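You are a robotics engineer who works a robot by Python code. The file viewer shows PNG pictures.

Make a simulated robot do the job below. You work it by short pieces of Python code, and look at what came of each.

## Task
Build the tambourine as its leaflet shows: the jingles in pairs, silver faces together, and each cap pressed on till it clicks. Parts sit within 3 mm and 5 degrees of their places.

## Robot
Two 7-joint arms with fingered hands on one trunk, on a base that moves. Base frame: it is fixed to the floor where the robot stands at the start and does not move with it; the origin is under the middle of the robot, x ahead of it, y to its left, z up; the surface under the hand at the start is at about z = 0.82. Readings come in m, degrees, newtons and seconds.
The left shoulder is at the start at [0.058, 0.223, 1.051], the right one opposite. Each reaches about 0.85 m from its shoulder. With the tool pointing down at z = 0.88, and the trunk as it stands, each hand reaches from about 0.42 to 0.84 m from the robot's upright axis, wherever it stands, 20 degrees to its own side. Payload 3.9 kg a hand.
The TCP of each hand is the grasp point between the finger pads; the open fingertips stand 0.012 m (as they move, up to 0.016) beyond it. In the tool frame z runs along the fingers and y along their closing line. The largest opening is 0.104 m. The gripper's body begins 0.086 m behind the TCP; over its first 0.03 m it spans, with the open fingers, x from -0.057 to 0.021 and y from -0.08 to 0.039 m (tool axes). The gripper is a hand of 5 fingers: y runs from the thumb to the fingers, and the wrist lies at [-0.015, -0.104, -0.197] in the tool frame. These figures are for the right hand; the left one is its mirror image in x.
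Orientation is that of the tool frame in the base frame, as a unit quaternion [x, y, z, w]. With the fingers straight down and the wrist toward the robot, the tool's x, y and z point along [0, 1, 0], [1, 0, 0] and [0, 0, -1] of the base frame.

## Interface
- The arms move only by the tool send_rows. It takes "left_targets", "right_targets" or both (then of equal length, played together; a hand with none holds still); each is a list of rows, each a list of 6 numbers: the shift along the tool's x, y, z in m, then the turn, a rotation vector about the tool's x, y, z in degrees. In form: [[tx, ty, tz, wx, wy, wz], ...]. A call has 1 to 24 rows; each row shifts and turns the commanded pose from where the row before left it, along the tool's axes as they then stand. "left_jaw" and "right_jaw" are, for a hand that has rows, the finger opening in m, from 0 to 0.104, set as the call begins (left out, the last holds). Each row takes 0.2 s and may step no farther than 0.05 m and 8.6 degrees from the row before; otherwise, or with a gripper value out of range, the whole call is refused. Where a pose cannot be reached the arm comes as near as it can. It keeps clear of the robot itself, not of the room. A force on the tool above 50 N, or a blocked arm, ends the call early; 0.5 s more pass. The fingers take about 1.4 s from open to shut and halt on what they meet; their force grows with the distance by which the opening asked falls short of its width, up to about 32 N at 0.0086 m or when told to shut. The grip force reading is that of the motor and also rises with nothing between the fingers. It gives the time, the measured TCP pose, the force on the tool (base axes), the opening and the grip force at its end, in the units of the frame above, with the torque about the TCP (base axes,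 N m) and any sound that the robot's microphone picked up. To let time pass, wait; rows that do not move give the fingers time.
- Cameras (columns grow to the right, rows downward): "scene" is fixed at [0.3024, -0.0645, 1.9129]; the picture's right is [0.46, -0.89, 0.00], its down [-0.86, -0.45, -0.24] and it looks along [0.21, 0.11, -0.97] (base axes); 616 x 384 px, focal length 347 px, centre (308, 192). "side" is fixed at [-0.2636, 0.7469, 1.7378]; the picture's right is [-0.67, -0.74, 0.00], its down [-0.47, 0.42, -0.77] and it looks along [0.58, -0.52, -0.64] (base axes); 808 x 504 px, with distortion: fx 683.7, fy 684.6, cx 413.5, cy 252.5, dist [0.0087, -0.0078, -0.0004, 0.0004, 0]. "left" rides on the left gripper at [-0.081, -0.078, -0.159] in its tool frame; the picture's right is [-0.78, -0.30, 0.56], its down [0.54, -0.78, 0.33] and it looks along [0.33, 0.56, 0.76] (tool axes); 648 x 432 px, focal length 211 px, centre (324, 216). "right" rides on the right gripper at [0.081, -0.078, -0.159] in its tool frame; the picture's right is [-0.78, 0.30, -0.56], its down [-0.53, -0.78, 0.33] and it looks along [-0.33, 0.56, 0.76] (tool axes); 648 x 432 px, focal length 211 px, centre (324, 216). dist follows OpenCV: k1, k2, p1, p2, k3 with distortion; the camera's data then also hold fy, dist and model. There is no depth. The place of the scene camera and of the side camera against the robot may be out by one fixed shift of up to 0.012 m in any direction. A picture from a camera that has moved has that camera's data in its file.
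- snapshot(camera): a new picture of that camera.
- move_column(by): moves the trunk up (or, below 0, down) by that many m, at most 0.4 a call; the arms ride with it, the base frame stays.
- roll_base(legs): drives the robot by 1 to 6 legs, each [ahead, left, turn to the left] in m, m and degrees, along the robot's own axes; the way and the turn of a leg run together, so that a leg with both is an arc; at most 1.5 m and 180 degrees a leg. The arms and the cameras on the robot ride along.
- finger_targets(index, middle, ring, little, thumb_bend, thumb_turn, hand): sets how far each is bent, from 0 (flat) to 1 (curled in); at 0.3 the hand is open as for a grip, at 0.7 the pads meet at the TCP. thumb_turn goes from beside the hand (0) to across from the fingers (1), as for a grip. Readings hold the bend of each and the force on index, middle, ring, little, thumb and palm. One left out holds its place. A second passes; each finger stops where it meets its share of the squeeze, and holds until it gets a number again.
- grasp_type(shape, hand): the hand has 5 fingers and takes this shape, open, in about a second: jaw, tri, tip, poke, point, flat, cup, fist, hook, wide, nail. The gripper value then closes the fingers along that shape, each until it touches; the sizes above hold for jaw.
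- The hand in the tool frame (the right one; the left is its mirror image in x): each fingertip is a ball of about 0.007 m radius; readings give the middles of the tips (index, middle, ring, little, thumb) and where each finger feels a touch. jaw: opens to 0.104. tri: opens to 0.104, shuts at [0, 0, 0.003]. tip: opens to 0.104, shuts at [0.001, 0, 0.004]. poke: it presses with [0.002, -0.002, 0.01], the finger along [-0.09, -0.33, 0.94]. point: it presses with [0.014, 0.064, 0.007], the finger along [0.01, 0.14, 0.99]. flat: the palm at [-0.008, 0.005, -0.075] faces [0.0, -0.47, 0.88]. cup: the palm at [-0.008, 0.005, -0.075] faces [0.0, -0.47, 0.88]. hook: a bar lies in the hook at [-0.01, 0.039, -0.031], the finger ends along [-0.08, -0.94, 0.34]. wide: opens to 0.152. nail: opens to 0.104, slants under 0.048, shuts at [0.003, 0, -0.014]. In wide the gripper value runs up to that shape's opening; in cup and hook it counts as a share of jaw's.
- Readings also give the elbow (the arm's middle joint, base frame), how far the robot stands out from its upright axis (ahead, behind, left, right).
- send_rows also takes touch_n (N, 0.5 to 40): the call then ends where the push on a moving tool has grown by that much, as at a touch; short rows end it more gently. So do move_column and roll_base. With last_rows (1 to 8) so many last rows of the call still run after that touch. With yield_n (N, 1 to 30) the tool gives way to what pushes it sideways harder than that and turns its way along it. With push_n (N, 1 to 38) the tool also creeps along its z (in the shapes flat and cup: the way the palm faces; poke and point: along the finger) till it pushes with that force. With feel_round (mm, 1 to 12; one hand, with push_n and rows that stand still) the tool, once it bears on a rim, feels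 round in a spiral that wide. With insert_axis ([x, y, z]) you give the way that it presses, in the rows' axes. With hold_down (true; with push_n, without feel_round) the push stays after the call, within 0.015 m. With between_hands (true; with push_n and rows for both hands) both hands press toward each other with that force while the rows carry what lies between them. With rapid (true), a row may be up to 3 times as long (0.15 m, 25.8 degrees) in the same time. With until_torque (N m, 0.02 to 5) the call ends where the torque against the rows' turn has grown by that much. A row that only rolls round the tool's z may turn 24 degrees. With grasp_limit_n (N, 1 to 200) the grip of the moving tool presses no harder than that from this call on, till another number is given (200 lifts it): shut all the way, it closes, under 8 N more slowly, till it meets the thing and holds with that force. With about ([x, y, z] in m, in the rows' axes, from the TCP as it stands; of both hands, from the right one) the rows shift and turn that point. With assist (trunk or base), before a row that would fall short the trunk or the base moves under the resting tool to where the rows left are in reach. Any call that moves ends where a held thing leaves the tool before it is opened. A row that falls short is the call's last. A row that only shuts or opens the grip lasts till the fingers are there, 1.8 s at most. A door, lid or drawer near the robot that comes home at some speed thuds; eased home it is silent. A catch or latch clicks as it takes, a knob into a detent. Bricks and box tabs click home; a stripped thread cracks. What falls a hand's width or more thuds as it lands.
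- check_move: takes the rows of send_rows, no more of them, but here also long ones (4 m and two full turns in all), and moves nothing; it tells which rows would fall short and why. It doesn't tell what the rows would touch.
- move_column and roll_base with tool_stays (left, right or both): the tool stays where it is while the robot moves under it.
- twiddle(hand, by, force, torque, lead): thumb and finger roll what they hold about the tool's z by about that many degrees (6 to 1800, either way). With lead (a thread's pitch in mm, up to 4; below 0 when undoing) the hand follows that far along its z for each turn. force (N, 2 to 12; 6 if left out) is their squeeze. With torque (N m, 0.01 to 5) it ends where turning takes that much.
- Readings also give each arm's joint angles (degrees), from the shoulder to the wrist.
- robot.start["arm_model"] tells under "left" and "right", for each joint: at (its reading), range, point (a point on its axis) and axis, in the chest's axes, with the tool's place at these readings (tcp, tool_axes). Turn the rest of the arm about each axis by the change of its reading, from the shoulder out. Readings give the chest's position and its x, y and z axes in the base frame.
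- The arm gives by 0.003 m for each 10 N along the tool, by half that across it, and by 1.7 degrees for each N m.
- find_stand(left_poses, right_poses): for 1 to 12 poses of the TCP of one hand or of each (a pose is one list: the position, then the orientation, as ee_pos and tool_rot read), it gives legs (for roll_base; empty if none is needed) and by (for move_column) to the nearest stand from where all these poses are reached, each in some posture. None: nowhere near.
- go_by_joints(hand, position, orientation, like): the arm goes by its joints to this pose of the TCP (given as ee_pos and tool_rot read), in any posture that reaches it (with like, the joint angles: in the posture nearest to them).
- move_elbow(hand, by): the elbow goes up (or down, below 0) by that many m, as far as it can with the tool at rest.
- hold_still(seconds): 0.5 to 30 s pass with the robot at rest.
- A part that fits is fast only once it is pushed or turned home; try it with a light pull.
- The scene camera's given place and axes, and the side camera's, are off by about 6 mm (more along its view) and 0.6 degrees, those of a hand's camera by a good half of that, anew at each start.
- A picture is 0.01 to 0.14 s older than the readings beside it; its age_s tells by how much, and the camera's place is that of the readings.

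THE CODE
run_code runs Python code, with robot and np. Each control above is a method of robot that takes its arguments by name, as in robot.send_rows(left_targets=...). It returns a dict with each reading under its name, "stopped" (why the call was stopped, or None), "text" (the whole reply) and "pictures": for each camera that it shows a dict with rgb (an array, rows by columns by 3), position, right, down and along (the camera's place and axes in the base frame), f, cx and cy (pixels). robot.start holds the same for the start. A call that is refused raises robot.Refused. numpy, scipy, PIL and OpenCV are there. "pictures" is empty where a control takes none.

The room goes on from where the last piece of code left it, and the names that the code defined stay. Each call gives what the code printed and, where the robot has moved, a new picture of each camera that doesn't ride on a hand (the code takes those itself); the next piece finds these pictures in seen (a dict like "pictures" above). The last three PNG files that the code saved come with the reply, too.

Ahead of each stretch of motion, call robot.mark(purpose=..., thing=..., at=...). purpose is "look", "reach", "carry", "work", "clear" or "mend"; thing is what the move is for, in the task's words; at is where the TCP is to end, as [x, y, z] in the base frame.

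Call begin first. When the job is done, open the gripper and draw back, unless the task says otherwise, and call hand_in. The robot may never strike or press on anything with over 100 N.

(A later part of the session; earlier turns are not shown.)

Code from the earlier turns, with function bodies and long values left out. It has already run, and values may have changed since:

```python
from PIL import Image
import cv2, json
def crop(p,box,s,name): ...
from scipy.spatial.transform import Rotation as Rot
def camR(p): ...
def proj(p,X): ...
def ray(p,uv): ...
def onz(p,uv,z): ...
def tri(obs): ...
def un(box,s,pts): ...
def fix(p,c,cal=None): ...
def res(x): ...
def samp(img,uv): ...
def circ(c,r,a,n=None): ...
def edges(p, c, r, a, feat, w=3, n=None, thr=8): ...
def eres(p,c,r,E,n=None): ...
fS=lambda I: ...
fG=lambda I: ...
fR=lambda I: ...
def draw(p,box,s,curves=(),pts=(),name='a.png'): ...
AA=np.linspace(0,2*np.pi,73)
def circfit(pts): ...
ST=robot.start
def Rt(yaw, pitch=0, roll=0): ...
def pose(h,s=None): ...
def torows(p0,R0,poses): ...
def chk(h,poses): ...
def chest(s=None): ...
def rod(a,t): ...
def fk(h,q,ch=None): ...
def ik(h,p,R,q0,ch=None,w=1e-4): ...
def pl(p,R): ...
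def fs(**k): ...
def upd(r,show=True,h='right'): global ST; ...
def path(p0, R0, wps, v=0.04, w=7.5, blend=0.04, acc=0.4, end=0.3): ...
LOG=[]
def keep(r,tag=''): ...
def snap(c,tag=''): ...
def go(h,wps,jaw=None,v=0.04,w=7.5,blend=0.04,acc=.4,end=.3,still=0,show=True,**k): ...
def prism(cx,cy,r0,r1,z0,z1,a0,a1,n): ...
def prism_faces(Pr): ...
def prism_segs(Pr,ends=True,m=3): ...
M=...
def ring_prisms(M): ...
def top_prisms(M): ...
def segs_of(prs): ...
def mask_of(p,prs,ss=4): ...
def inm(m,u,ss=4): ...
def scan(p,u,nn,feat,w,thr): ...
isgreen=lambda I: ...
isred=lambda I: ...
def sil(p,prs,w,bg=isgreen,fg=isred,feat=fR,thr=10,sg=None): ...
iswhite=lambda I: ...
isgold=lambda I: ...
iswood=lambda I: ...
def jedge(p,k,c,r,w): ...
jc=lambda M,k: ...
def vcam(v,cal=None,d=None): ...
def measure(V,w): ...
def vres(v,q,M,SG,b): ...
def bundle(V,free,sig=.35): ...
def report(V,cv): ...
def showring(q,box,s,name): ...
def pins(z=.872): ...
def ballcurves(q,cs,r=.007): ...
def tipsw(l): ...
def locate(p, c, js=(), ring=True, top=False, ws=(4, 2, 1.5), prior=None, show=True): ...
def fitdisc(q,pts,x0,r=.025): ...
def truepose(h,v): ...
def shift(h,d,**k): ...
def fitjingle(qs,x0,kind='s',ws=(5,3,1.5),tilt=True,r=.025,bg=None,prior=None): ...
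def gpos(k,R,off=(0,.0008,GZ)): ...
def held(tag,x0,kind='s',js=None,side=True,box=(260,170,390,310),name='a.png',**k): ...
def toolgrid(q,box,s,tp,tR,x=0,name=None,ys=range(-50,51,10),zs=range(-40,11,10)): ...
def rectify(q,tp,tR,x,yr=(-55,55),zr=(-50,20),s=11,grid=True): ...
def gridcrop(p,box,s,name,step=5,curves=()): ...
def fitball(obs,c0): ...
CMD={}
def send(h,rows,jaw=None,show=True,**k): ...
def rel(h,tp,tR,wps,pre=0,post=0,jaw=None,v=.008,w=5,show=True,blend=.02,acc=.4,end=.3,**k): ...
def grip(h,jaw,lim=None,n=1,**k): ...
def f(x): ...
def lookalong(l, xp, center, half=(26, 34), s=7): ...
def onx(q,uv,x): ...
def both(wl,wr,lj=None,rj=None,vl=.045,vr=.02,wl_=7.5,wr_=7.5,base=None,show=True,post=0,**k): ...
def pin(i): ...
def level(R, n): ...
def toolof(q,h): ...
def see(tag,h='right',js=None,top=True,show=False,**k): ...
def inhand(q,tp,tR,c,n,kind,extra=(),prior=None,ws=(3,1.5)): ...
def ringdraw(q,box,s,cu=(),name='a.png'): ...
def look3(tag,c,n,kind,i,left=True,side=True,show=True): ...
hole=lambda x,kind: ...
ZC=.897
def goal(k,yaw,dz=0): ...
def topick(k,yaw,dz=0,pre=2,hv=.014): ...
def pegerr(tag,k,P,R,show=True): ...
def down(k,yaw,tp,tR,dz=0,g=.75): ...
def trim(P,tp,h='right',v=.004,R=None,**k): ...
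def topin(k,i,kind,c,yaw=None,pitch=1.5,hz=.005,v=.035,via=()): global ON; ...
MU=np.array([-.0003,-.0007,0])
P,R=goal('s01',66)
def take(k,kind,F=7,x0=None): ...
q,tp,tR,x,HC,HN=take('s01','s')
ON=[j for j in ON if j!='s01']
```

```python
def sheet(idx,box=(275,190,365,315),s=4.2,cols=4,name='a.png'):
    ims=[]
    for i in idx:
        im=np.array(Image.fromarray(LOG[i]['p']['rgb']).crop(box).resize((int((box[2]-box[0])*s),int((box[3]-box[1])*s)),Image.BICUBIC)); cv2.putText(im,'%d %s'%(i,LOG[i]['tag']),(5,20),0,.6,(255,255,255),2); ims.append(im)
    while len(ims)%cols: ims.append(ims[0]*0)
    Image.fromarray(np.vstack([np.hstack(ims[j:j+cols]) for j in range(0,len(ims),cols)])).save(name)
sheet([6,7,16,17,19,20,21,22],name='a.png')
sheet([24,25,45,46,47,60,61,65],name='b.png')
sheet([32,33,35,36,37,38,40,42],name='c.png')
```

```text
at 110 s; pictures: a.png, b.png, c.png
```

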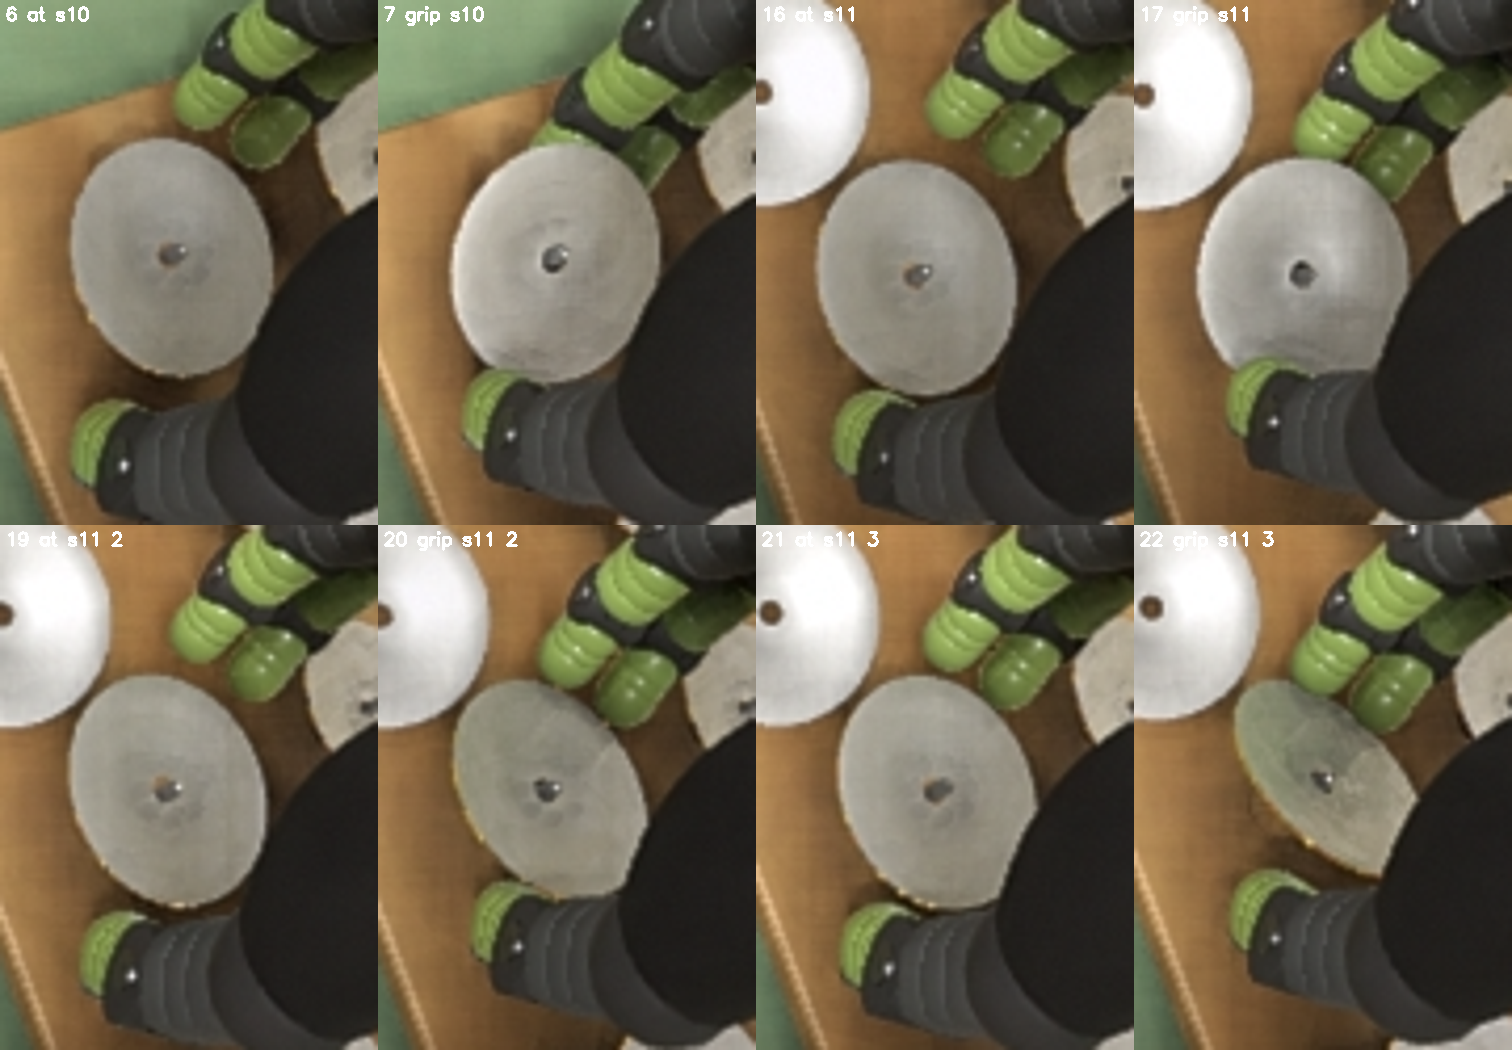

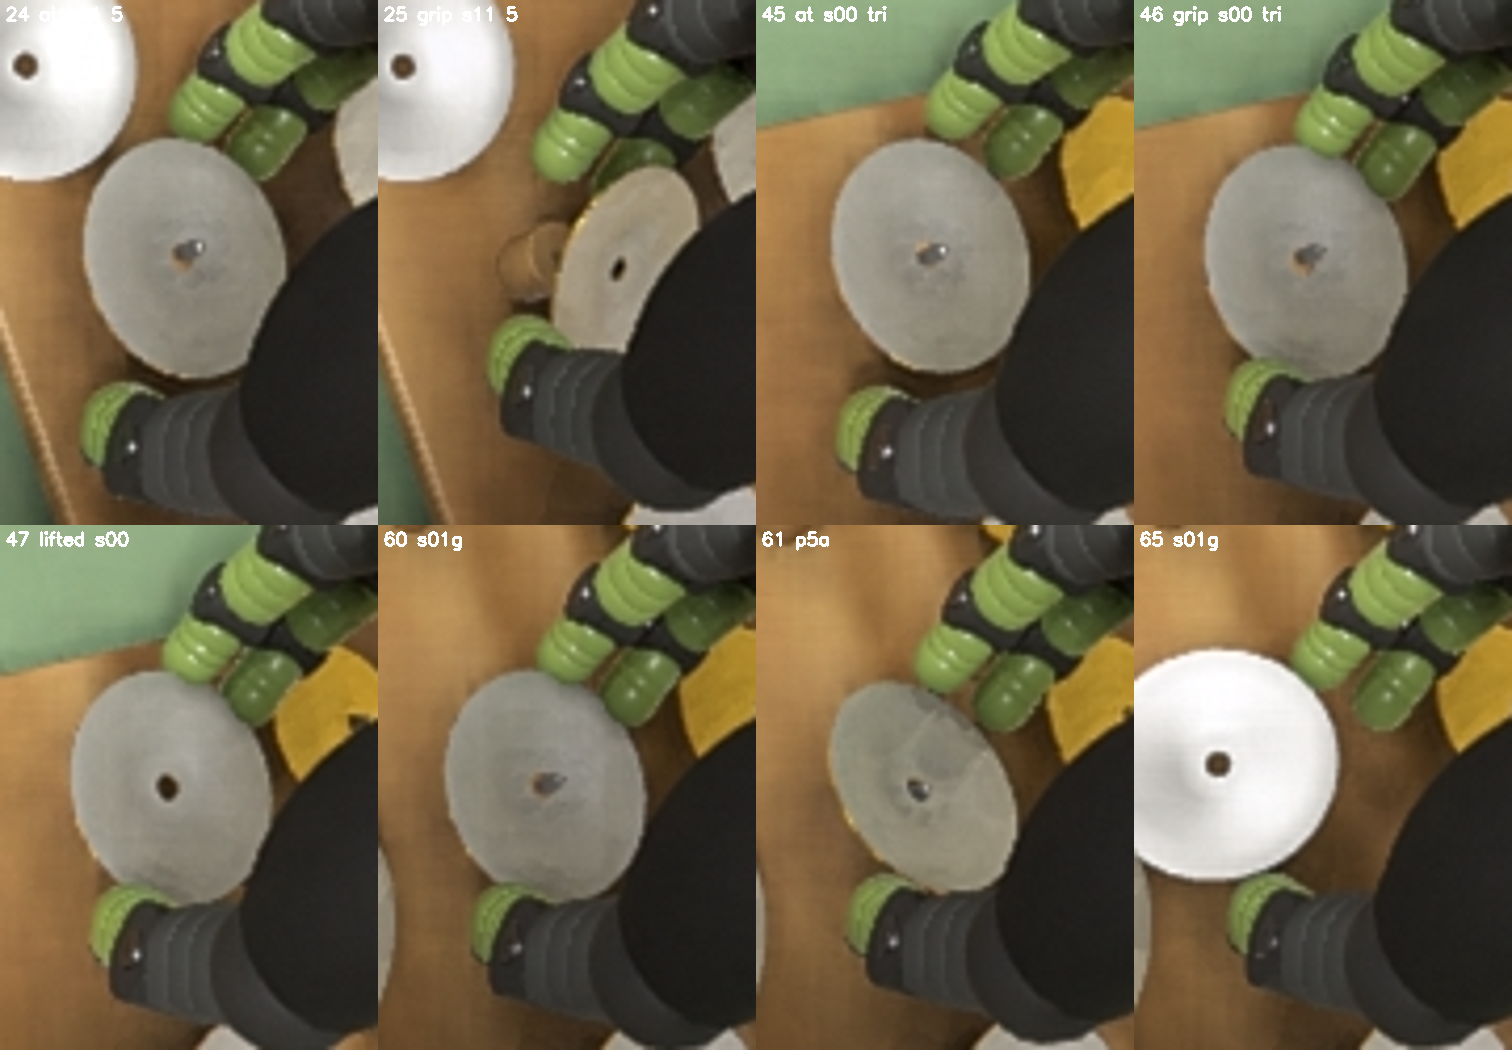

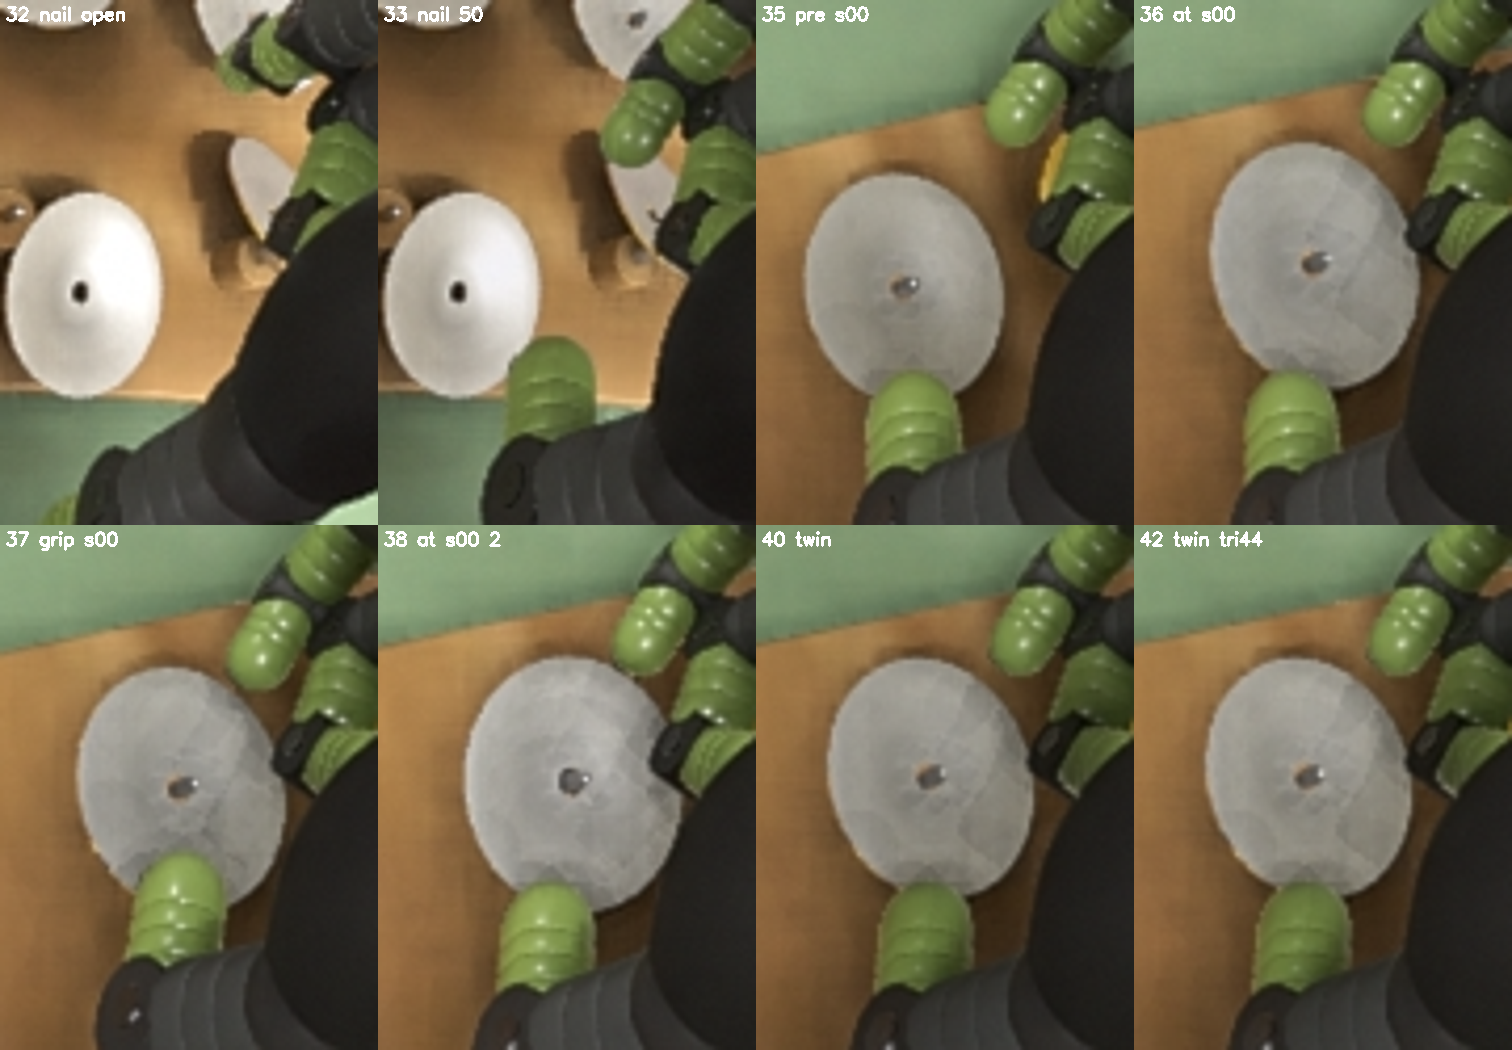

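```python
q,tp,tR=see('Cfell'); qs_=fix(robot.snapshot(camera='side')['pictures']['side'],'side'); ql=see('Cfell l','left',top=False)[0]
Image.fromarray(q['rgb']).resize((1296,864),Image.BICUBIC).save('b.png')
def rv(tilt,axis): return np.radians(tilt)*np.array([np.cos(np.radians(axis)),np.sin(np.radians(axis))])
def tl(x): return 'tilt %.1f axis %.1f'%(np.degrees(np.linalg.norm(x[3:])),np.degrees(np.arctan2(x[4],x[3])))
uC=np.array([260+278/8,190+457/8]); c0=onz(q,uC,.843); print(c0)
LO={}
for nm,x0 in (('A',np.r_[.4886,-.2335,.8383,rv(16,-14)]),('B',np.r_[.541,-.272,.843,rv(30,64)]),('C',np.r_[c0,rv(-30,66)])):
    x=fitjingle([q],x0,'s',ws=(6,4,2),prior=np.array([.01,.01,.002,.2,.2])); x=fitjingle([q,qs_],x,'s',ws=(2,1.5)); LO[nm]=x; print(nm,x,tl(x))
cu=[circ(x[:3],.025,AA,x[3:]) for x in LO.values()]
draw(q,(125,170,355,345),5,cu,name='a.png'); draw(qs_,(440,160,550,245),10,cu,name='c.png');
```

```text
[ 0.5709 -0.2434  0.843 ]
jingle [ 0.4884 -0.2335  0.8401] tilt [16.5 -3.1] n [120] rms 0.14 sd [0.2 0.2 0.4] [3. 3.]
jingle [ 0.4884 -0.2334  0.8398] tilt [17.5 -3.1] n [120, 120] rms 0.18 sd [0.1 0.1 0.1] [0.4 0.5]
A [ 0.4884 -0.2334  0.8398  0.3046 -0.0538] tilt 17.7 axis -10.0
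jingle [ 0.5394 -0.2785  0.8436] tilt [ 7.  27.4] n [107] rms 0.15 sd [0.1 0.1 0.4] [0.3 0.3]
jingle [ 0.5394 -0.2786  0.8437] tilt [ 6.9 27.4] n [107, 87] rms 0.14 sd [0.1 0.1 0.2] [0.3 0.2]
B [ 0.5394 -0.2786  0.8437  0.1209  0.4789] tilt 28.3 axis 75.8
jingle [ 0.5709 -0.2419  0.8436] tilt [ -4.7 -27.4] n [120] rms 0.22 sd [0.3 0.1 0.5] [0.8 0.8]
jingle [ 0.57   -0.2423  0.8456] tilt [ -8.3 -27.4] n [120, 120] rms 0.27 sd [0.1 0.1 0.2] [0.5 0.6]
C [ 0.57   -0.2423  0.8456 -0.1454 -0.4779] tilt 28.6 axis -106.9
at 110 s; pictures: b.png, a.png, c.png
```

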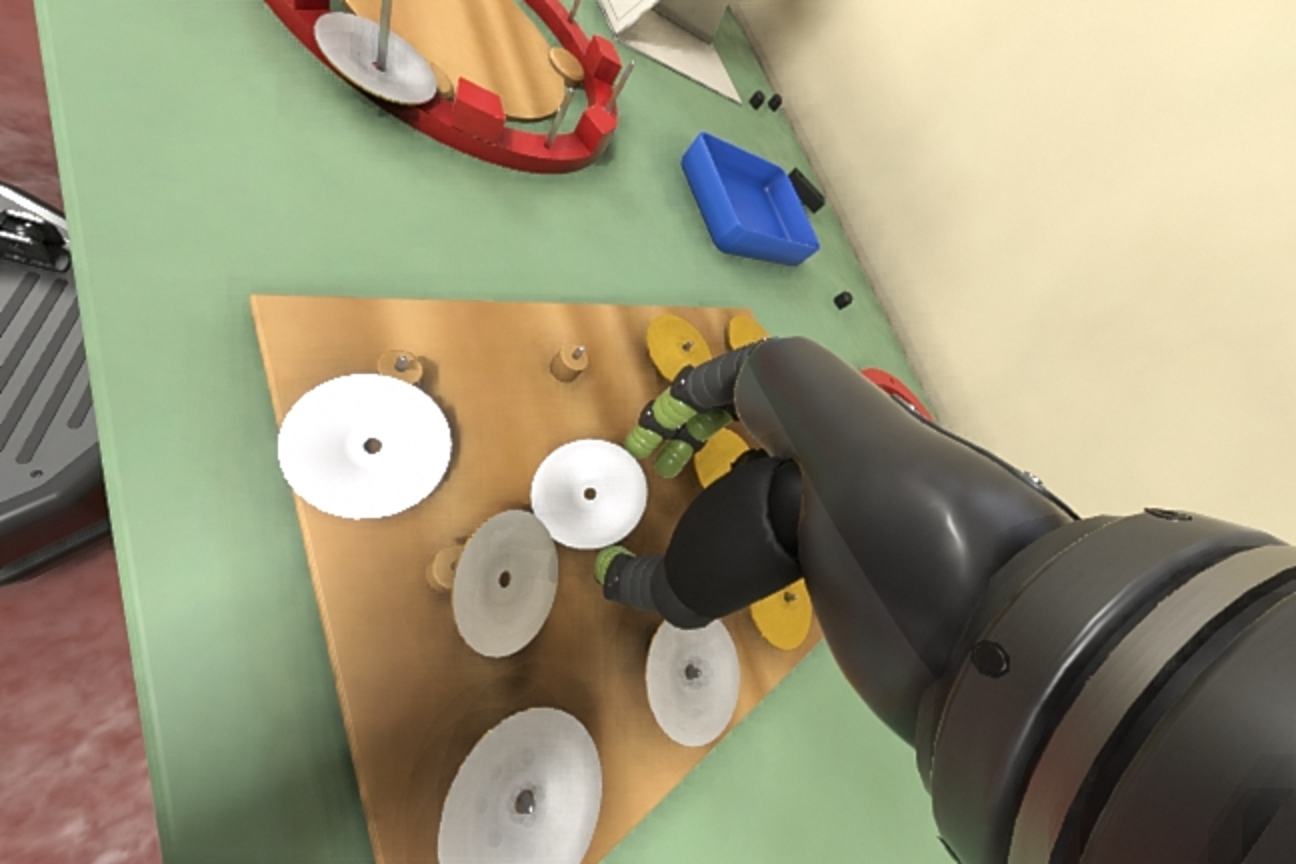

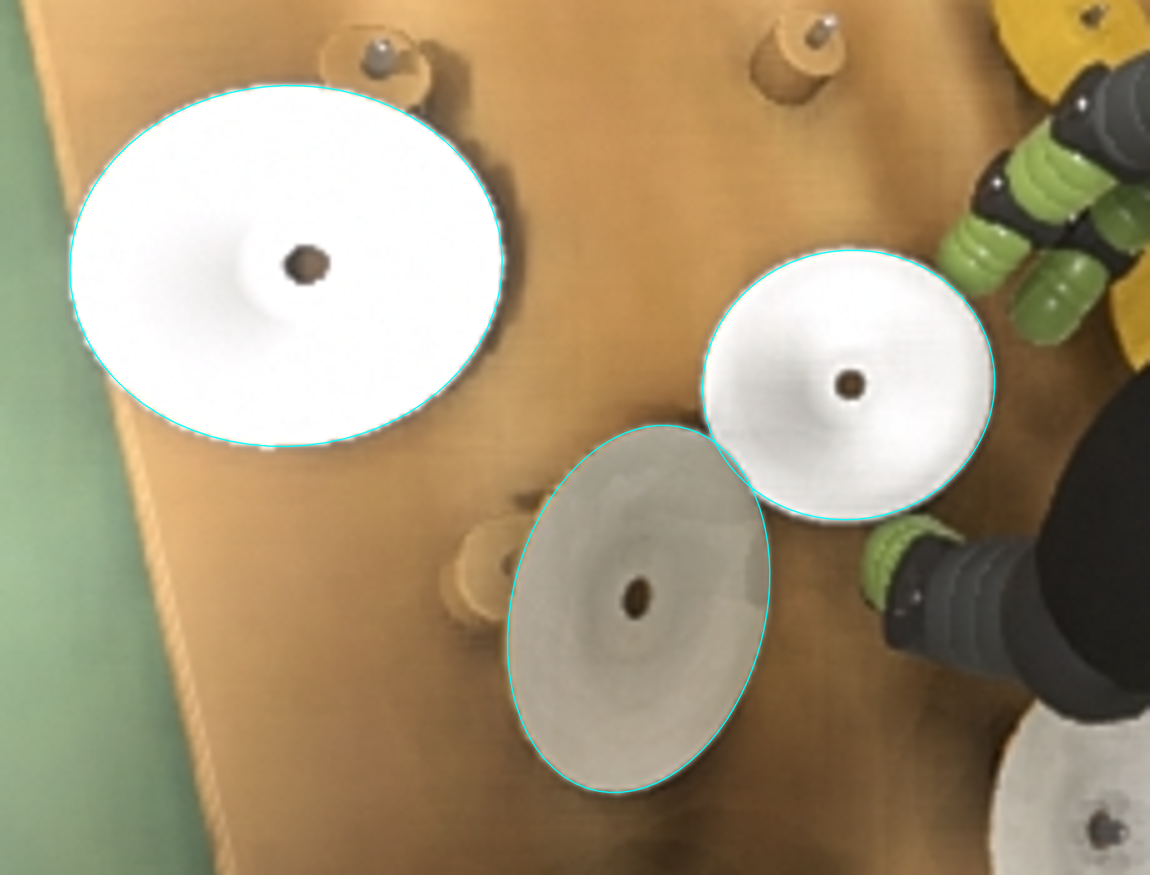

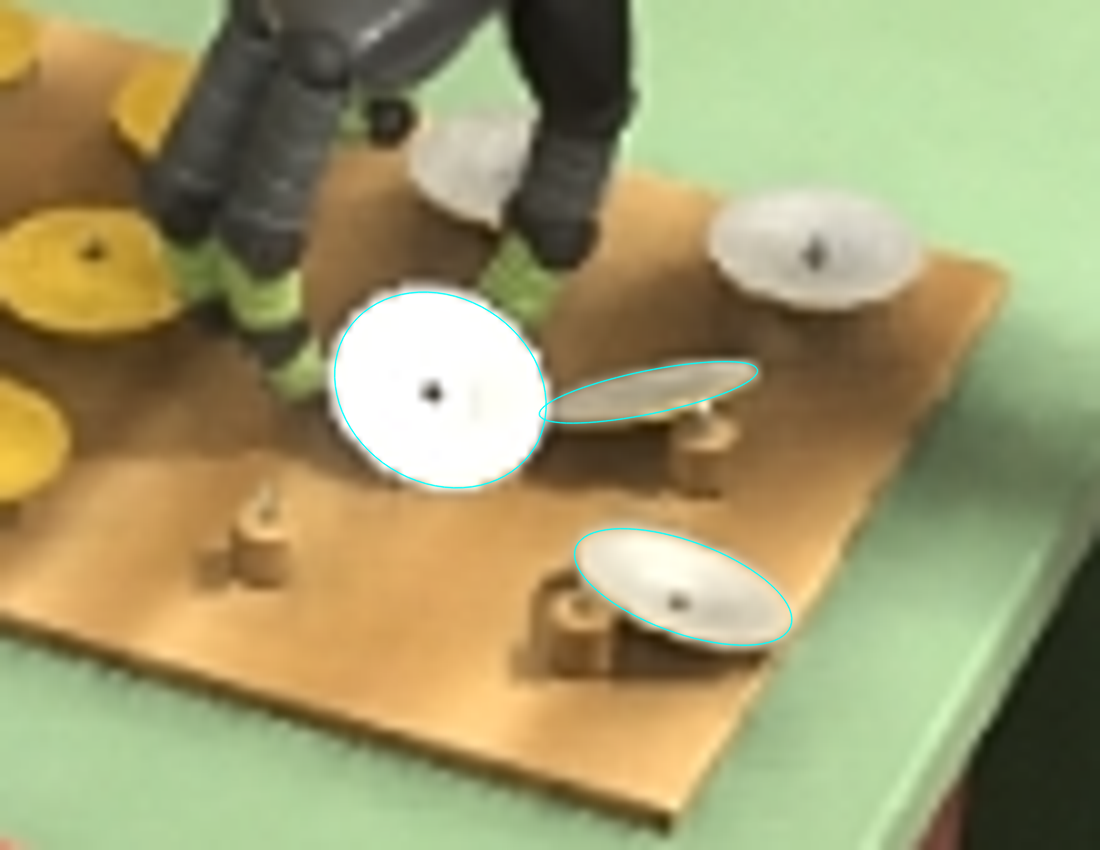

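```python
TOFF=np.array([.0017,.0026,-.0095])
def topick(k,yaw,dz=0,pre=2,hv=.005,z1=ZC+.008,purpose='clear'):
    P,R=goal(k,yaw,dz); p0,R0=CMD['right']
    robot.mark(purpose='reach',thing=('silver' if k[0]=='s' else 'gold')+'-up jingle on the rack',at=[float(v) for v in P])
    ps=path(p0,R0,[([p0[0],p0[1],z1],R0),([P[0]-MU[0],P[1]-MU[1],min(z1,ZC)],R),(P-MU+[0,0,hv],R)],.04,7.5,.015,.4,.15)
    rows=[[0.]*6]*pre+torows(p0,R0,ps); print('rows',len(rows))
    for j in range(0,len(rows),24): send('right',rows[j:j+24],.058 if j==0 else None)
    return P,R
P,R=goal('s02',66); print(chk('right',[(P+[0,0,.05],R),(P,R)]))
P,R=topick('s02',66,z1=.885,hv=.006)
q,tp,tR,c=pegerr('s02h','s02',P,R)
```

```text
every row is in reach
right fingertips at the last pose, as now bent (base frame): [[0.619, -0.29, 0.838], [0.636, -0.297, 0.838], [0.635, -0.338, 0.897], [0.645, -0.343, 0.903], [0.605, -0.346, 0.837]]
rows 9
t 113.0 stop None pos [ 0.6184 -0.3199  0.8472] F [0.0, -0.5, -1.3] w 0.0562 g 0.1 ff [0.0, 0.0, 0.0, 0.0, 0.1, 0.0] q [76.1, 42.6, -41.4, 59.8, 90.9, -86.8, -57.0]
   read-cmd [ 1.3 -1.2  0.2]
peg in tool [ 2.6  3.8 -3.2] tool-goal [ 0.3 -1.6  6.3] rot [ 0.1  0.1 -0.1] vis-cmd [-0.  -2.3  0.3] vis-read [-1.3 -1.1  0.1]
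at 113 s; pictures: scene, side, b.png, a.png
```

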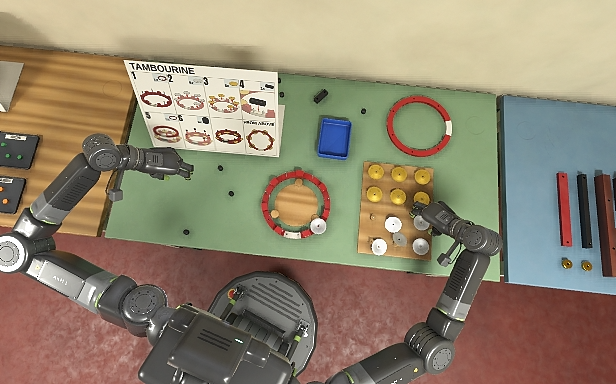

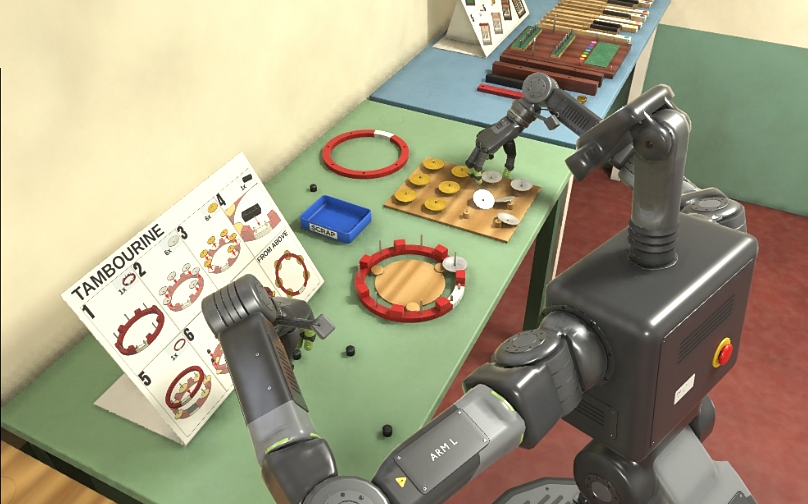

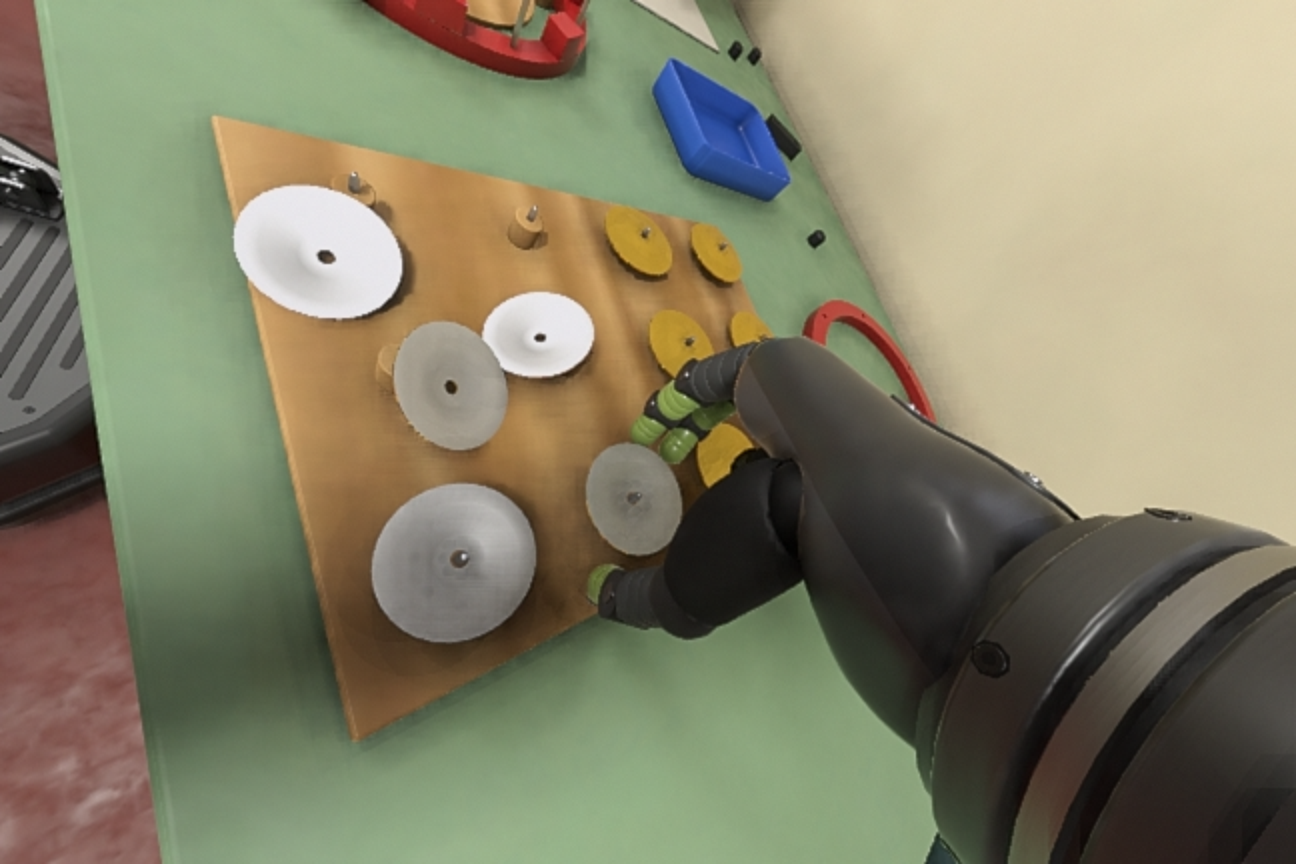

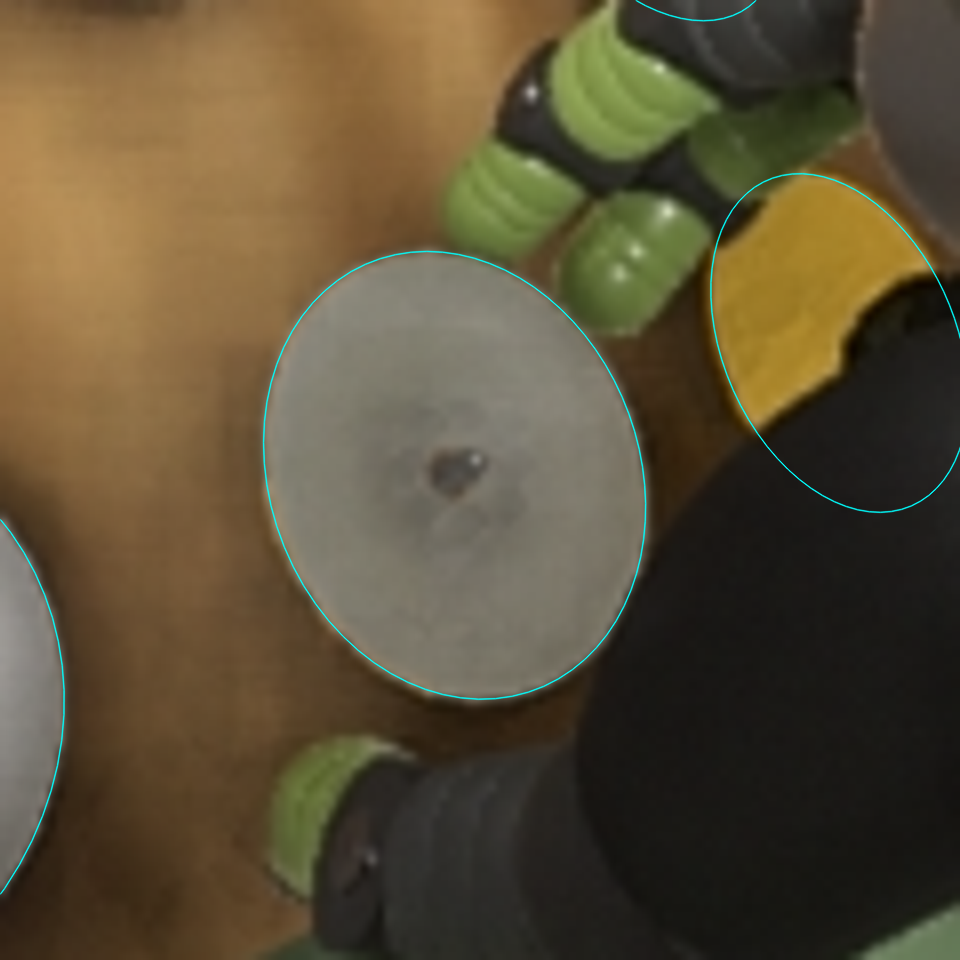

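```python
TOFF=np.array([.0017,.002,-.0095]); MU=np.array([-.0003,-.001,0])
P,R=goal('s02',66); trim(P,tp)
q,tp,tR,c=pegerr('s02d','s02',P,R); print(np.array(ST['right_fingertips'])[[0,1,4]]*1000)
```

```text
step [ 0.1  1.6 -6.1]
t 113.9 stop None pos [ 0.6181 -0.3179  0.8411] F [0.1, -0.5, -0.4] w 0.0562 g 0.1 ff [0.0, 0.0, 0.0, 0.0, 0.0, 0.0] q [75.4, 42.6, -41.4, 60.4, 90.8, -86.2, -56.9]
   read-cmd [ 0.9 -0.7  0.2]
peg in tool [ 1.1  2.2 -8.6] tool-goal [-0.6 -0.   0.9] rot [ 0.2  0.1 -0. ] vis-cmd [-0.8 -1.7  1. ] vis-read [-1.7 -1.   0.8]
[[  8.9  35.9   3.9]
 [ -8.8  36.4   4.4]
 [ -0.2 -36.8   4.1]]
at 114 s; pictures: scene, side, b.png, a.png
```

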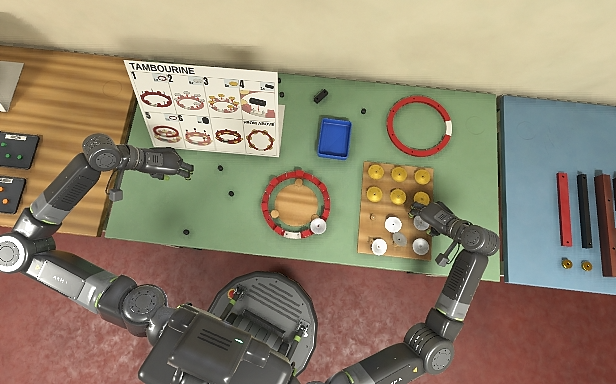

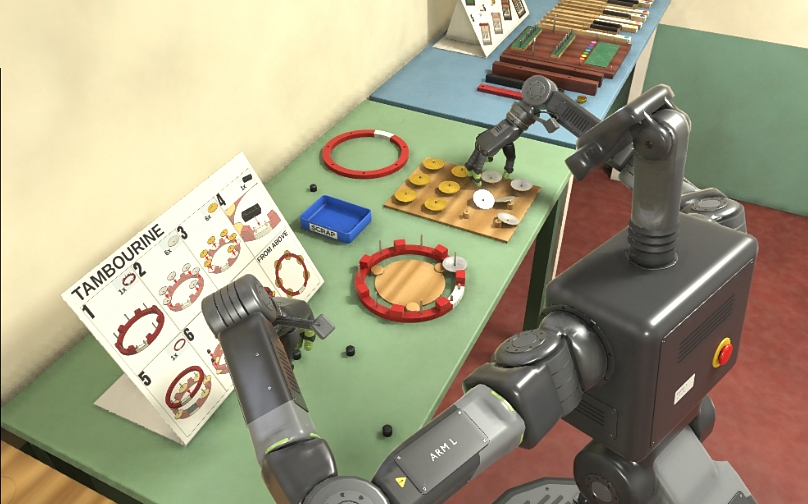

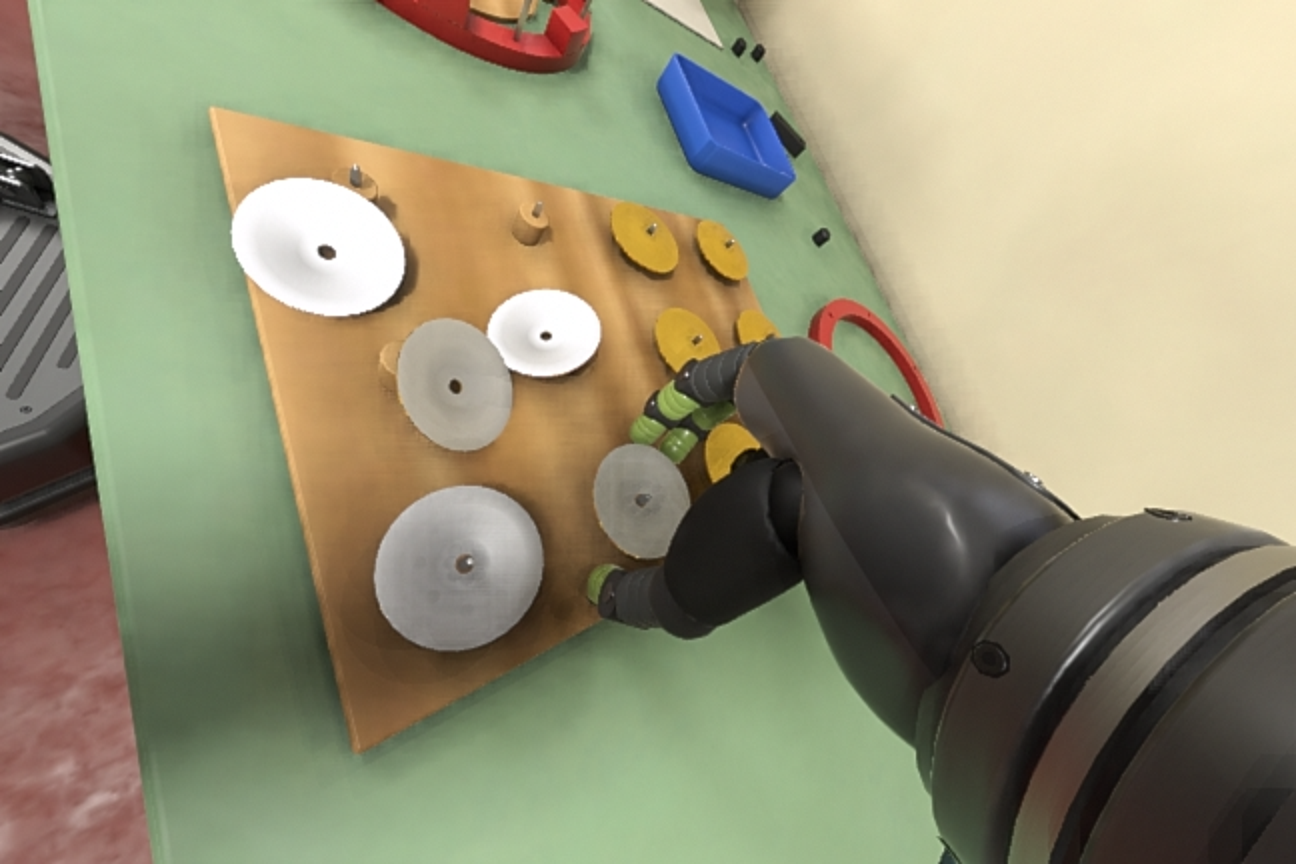

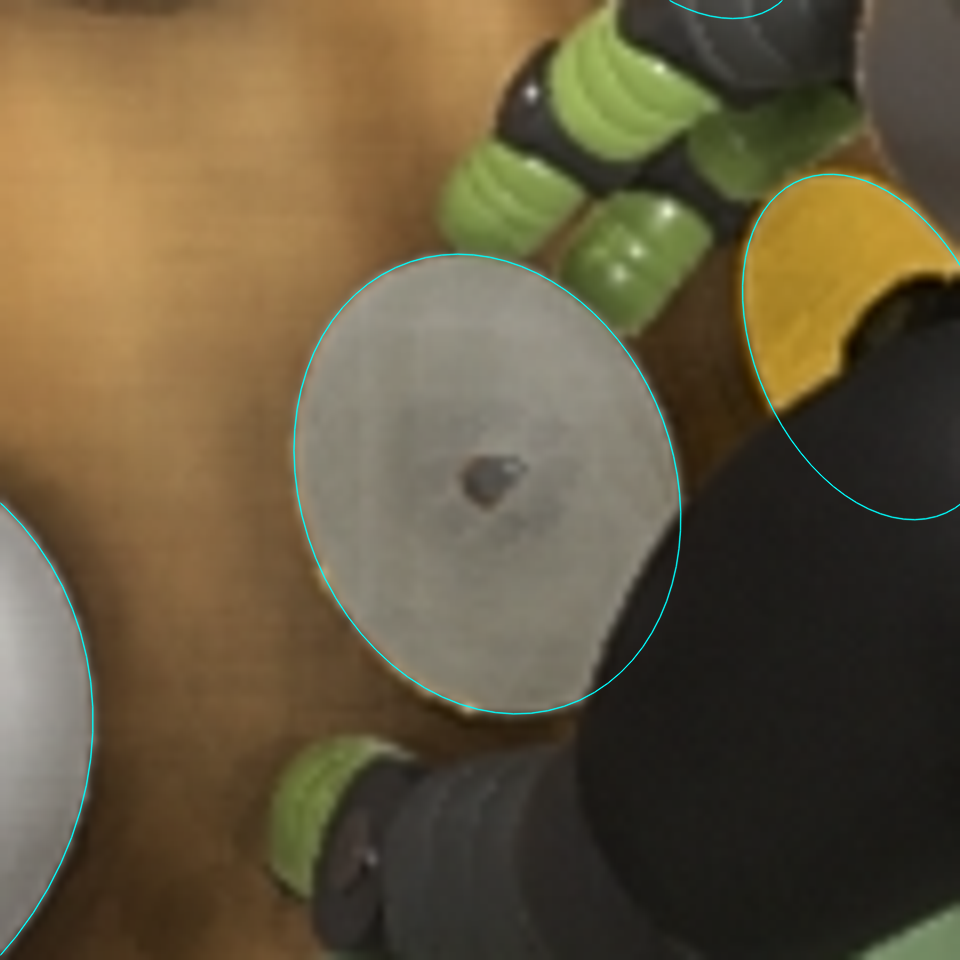

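```python
def take(k,kind,F=1.5,x0=None,w=.042,n=2):
    r=grip('right',w,F,n=n); x0=np.r_[jc(M,k),0,0] if x0 is None else x0; js=[j for j in ON if j!=k]
    q,tp,tR=see(k+'g',js=js); qs_=fix(robot.snapshot(camera='side')['pictures']['side'],'side')
    x=fitjingle([q,qs_],x0,kind,ws=(4,2,1.5),prior=np.array([.005,.005,.003,.3,.3])); c=tR.inv().apply(x[:3]-tp); n=tR.inv().apply(Rot.from_rotvec([*x[3:],0]).apply([0,0,1]))
    print('in tool',np.round(c*1000,1),np.round(n,3),'moved',np.round((x[:3]-x0[:3])*1000,1),'vis-cmd',np.round((tp-CMD['right'][0])*1000,1))
    draw(q,(260,190,380,310),8,[circ(x[:3],.025,AA,x[3:])],name='a.png')
    u=proj(qs_,x[:3])[0].astype(int); draw(qs_,(u[0]-35,u[1]-35,u[0]+35,u[1]+25),14,[circ(x[:3],.025,AA,x[3:])],name='b.png'); return q,tp,tR,x,c,n
q,tp,tR,x,HC,HN=take('s02','s')
```

```text
t 115.3 stop None pos [ 0.6182 -0.3181  0.8412] F [-0.7, -0.3, 0.0] w 0.0424 g 0.0 ff [0.0, 0.1, 0.0, 0.0, 0.1, 0.1] q [75.4, 42.6, -41.4, 60.3, 90.8, -86.2, -56.9]
   read-cmd [ 1.  -0.9  0.3]
   tips [0.0089, 0.0283, 0.0035] [-0.0089, 0.0288, 0.0042] [-0.0004, -0.029, 0.0032] []
jingle [ 0.6167 -0.3164  0.85  ] tilt [0.9 0. ] n [95, 89] rms 0.28 sd [0.1 0.1 0.2] [0.4 0.3]
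in tool [ 0.9  2.8 -8. ] [-0.005  0.01  -1.   ] moved [ 0.5  0.2 -0.6] vis-cmd [-0.7 -2.   1.1]
at 115 s; pictures: scene, side, a.png, b.png
```

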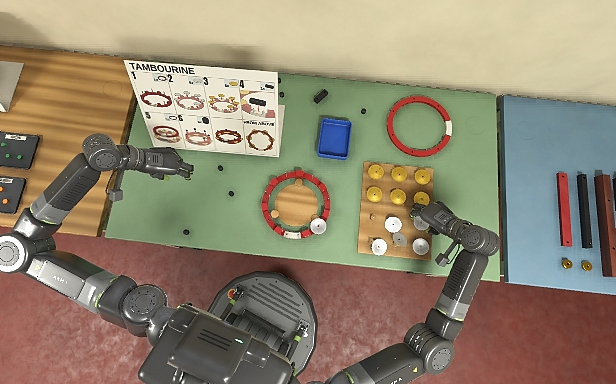

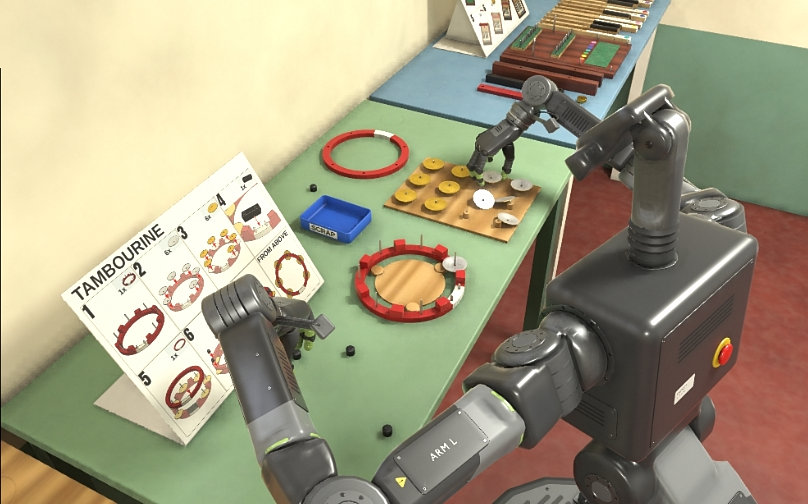

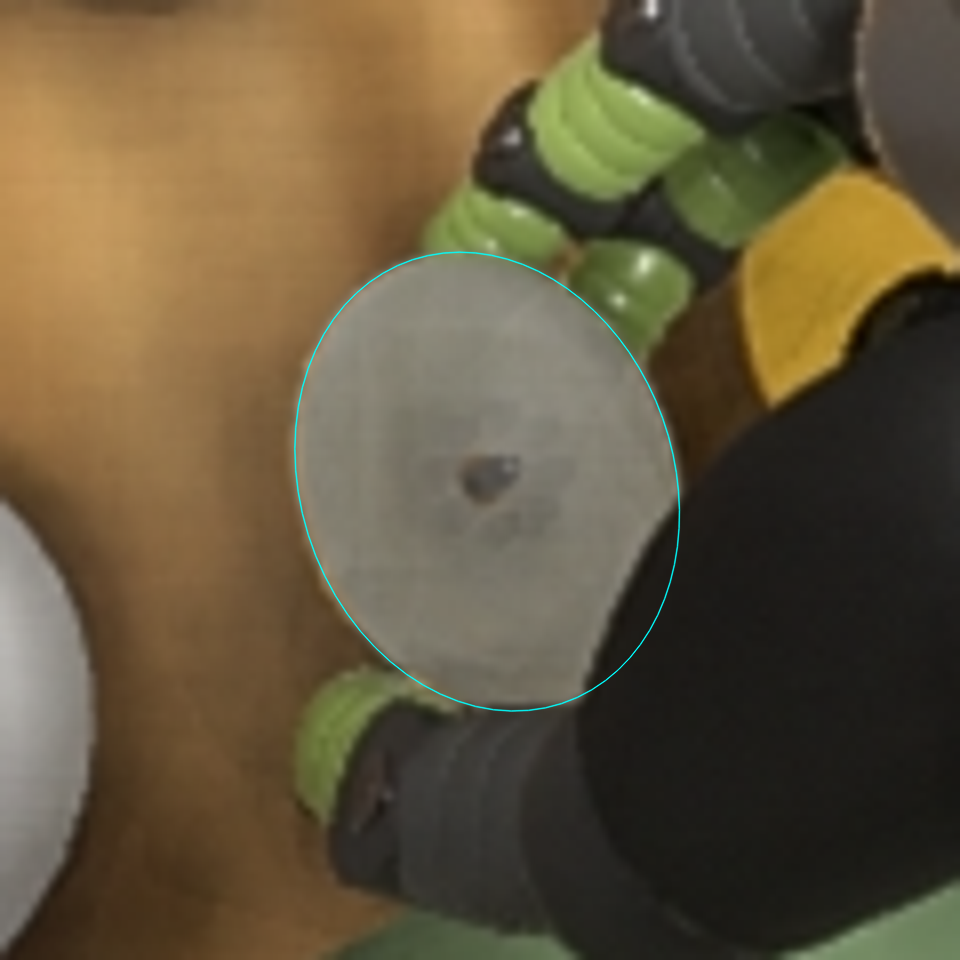

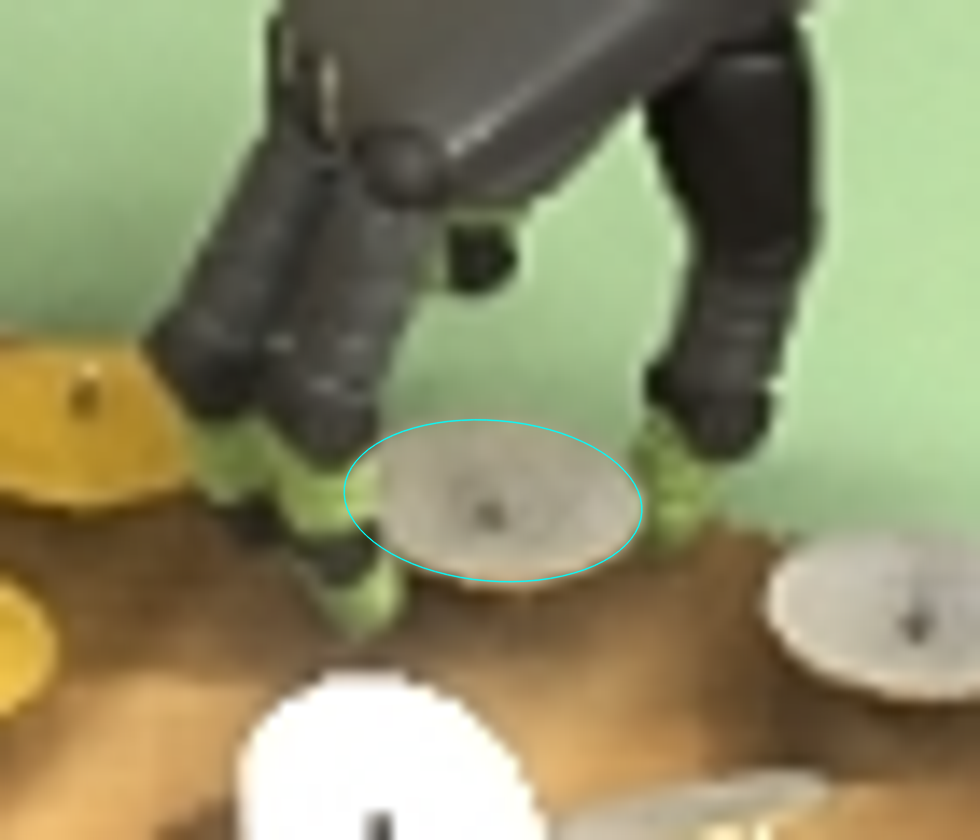

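```python
p0,R0=CMD['right']; robot.mark(purpose='carry',thing='silver-up jingle off its peg',at=[float(v) for v in p0+[0,0,.02]])
send('right',torows(p0,R0,[(p0+[0,0,z],R0) for z in (.002,.005,.008,.012,.016,.02)]))
ON=[j for j in ON if j!='s02']
def hold(tag,c,n,kind,left=False):
    q,tp,tR=see(tag); ex=[fix(robot.snapshot(camera='side')['pictures']['side'],'side')]
    if left: ex.append(see(tag+'l','left',top=False)[0])
    x,c,n=inhand(q,tp,tR,c,n,kind,ex,ws=(6,4,2,1.5))
    print('in tool',np.round(c*1000,1),np.round(n,3),tl(x),'vis-cmd',np.round((tp-CMD['right'][0])*1000,1))
    draw(q,(260,190,380,310),8,[circ(x[:3],.025,AA,x[3:])],name='a.png')
    u=proj(ex[0],x[:3])[0].astype(int); draw(ex[0],(u[0]-35,u[1]-35,u[0]+35,u[1]+25),14,[circ(x[:3],.025,AA,x[3:])],name='b.png'); return q,tp,tR,x,c,n
q,tp,tR,x,HC,HN=hold('s02l',HC+[0,0,.002],HN,'s')
```

```text
t 116.9 stop None pos [ 0.6152 -0.3176  0.8627] F [-0.3, 0.2, -0.7] w 0.0416 g 0.0 ff [0.1, 0.0, 0.0, 0.0, 0.2, 0.0] q [77.3, 42.5, -41.1, 60.7, 90.7, -88.0, -55.4]
   read-cmd [-2.  -0.4  1.8]
jingle [ 0.6167 -0.3147  0.8691] tilt [3.1 5.7] n [97, 96] rms 0.32 sd [0.1 0.1 0.2] [0.4 0.3]
in tool [ 0.6  2.8 -7.3] [-0.112  0.014 -0.994] tilt 6.5 axis 61.4 vis-cmd [-1.1 -0.3  0.8]
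at 117 s; pictures: scene, side, a.png, b.png
```

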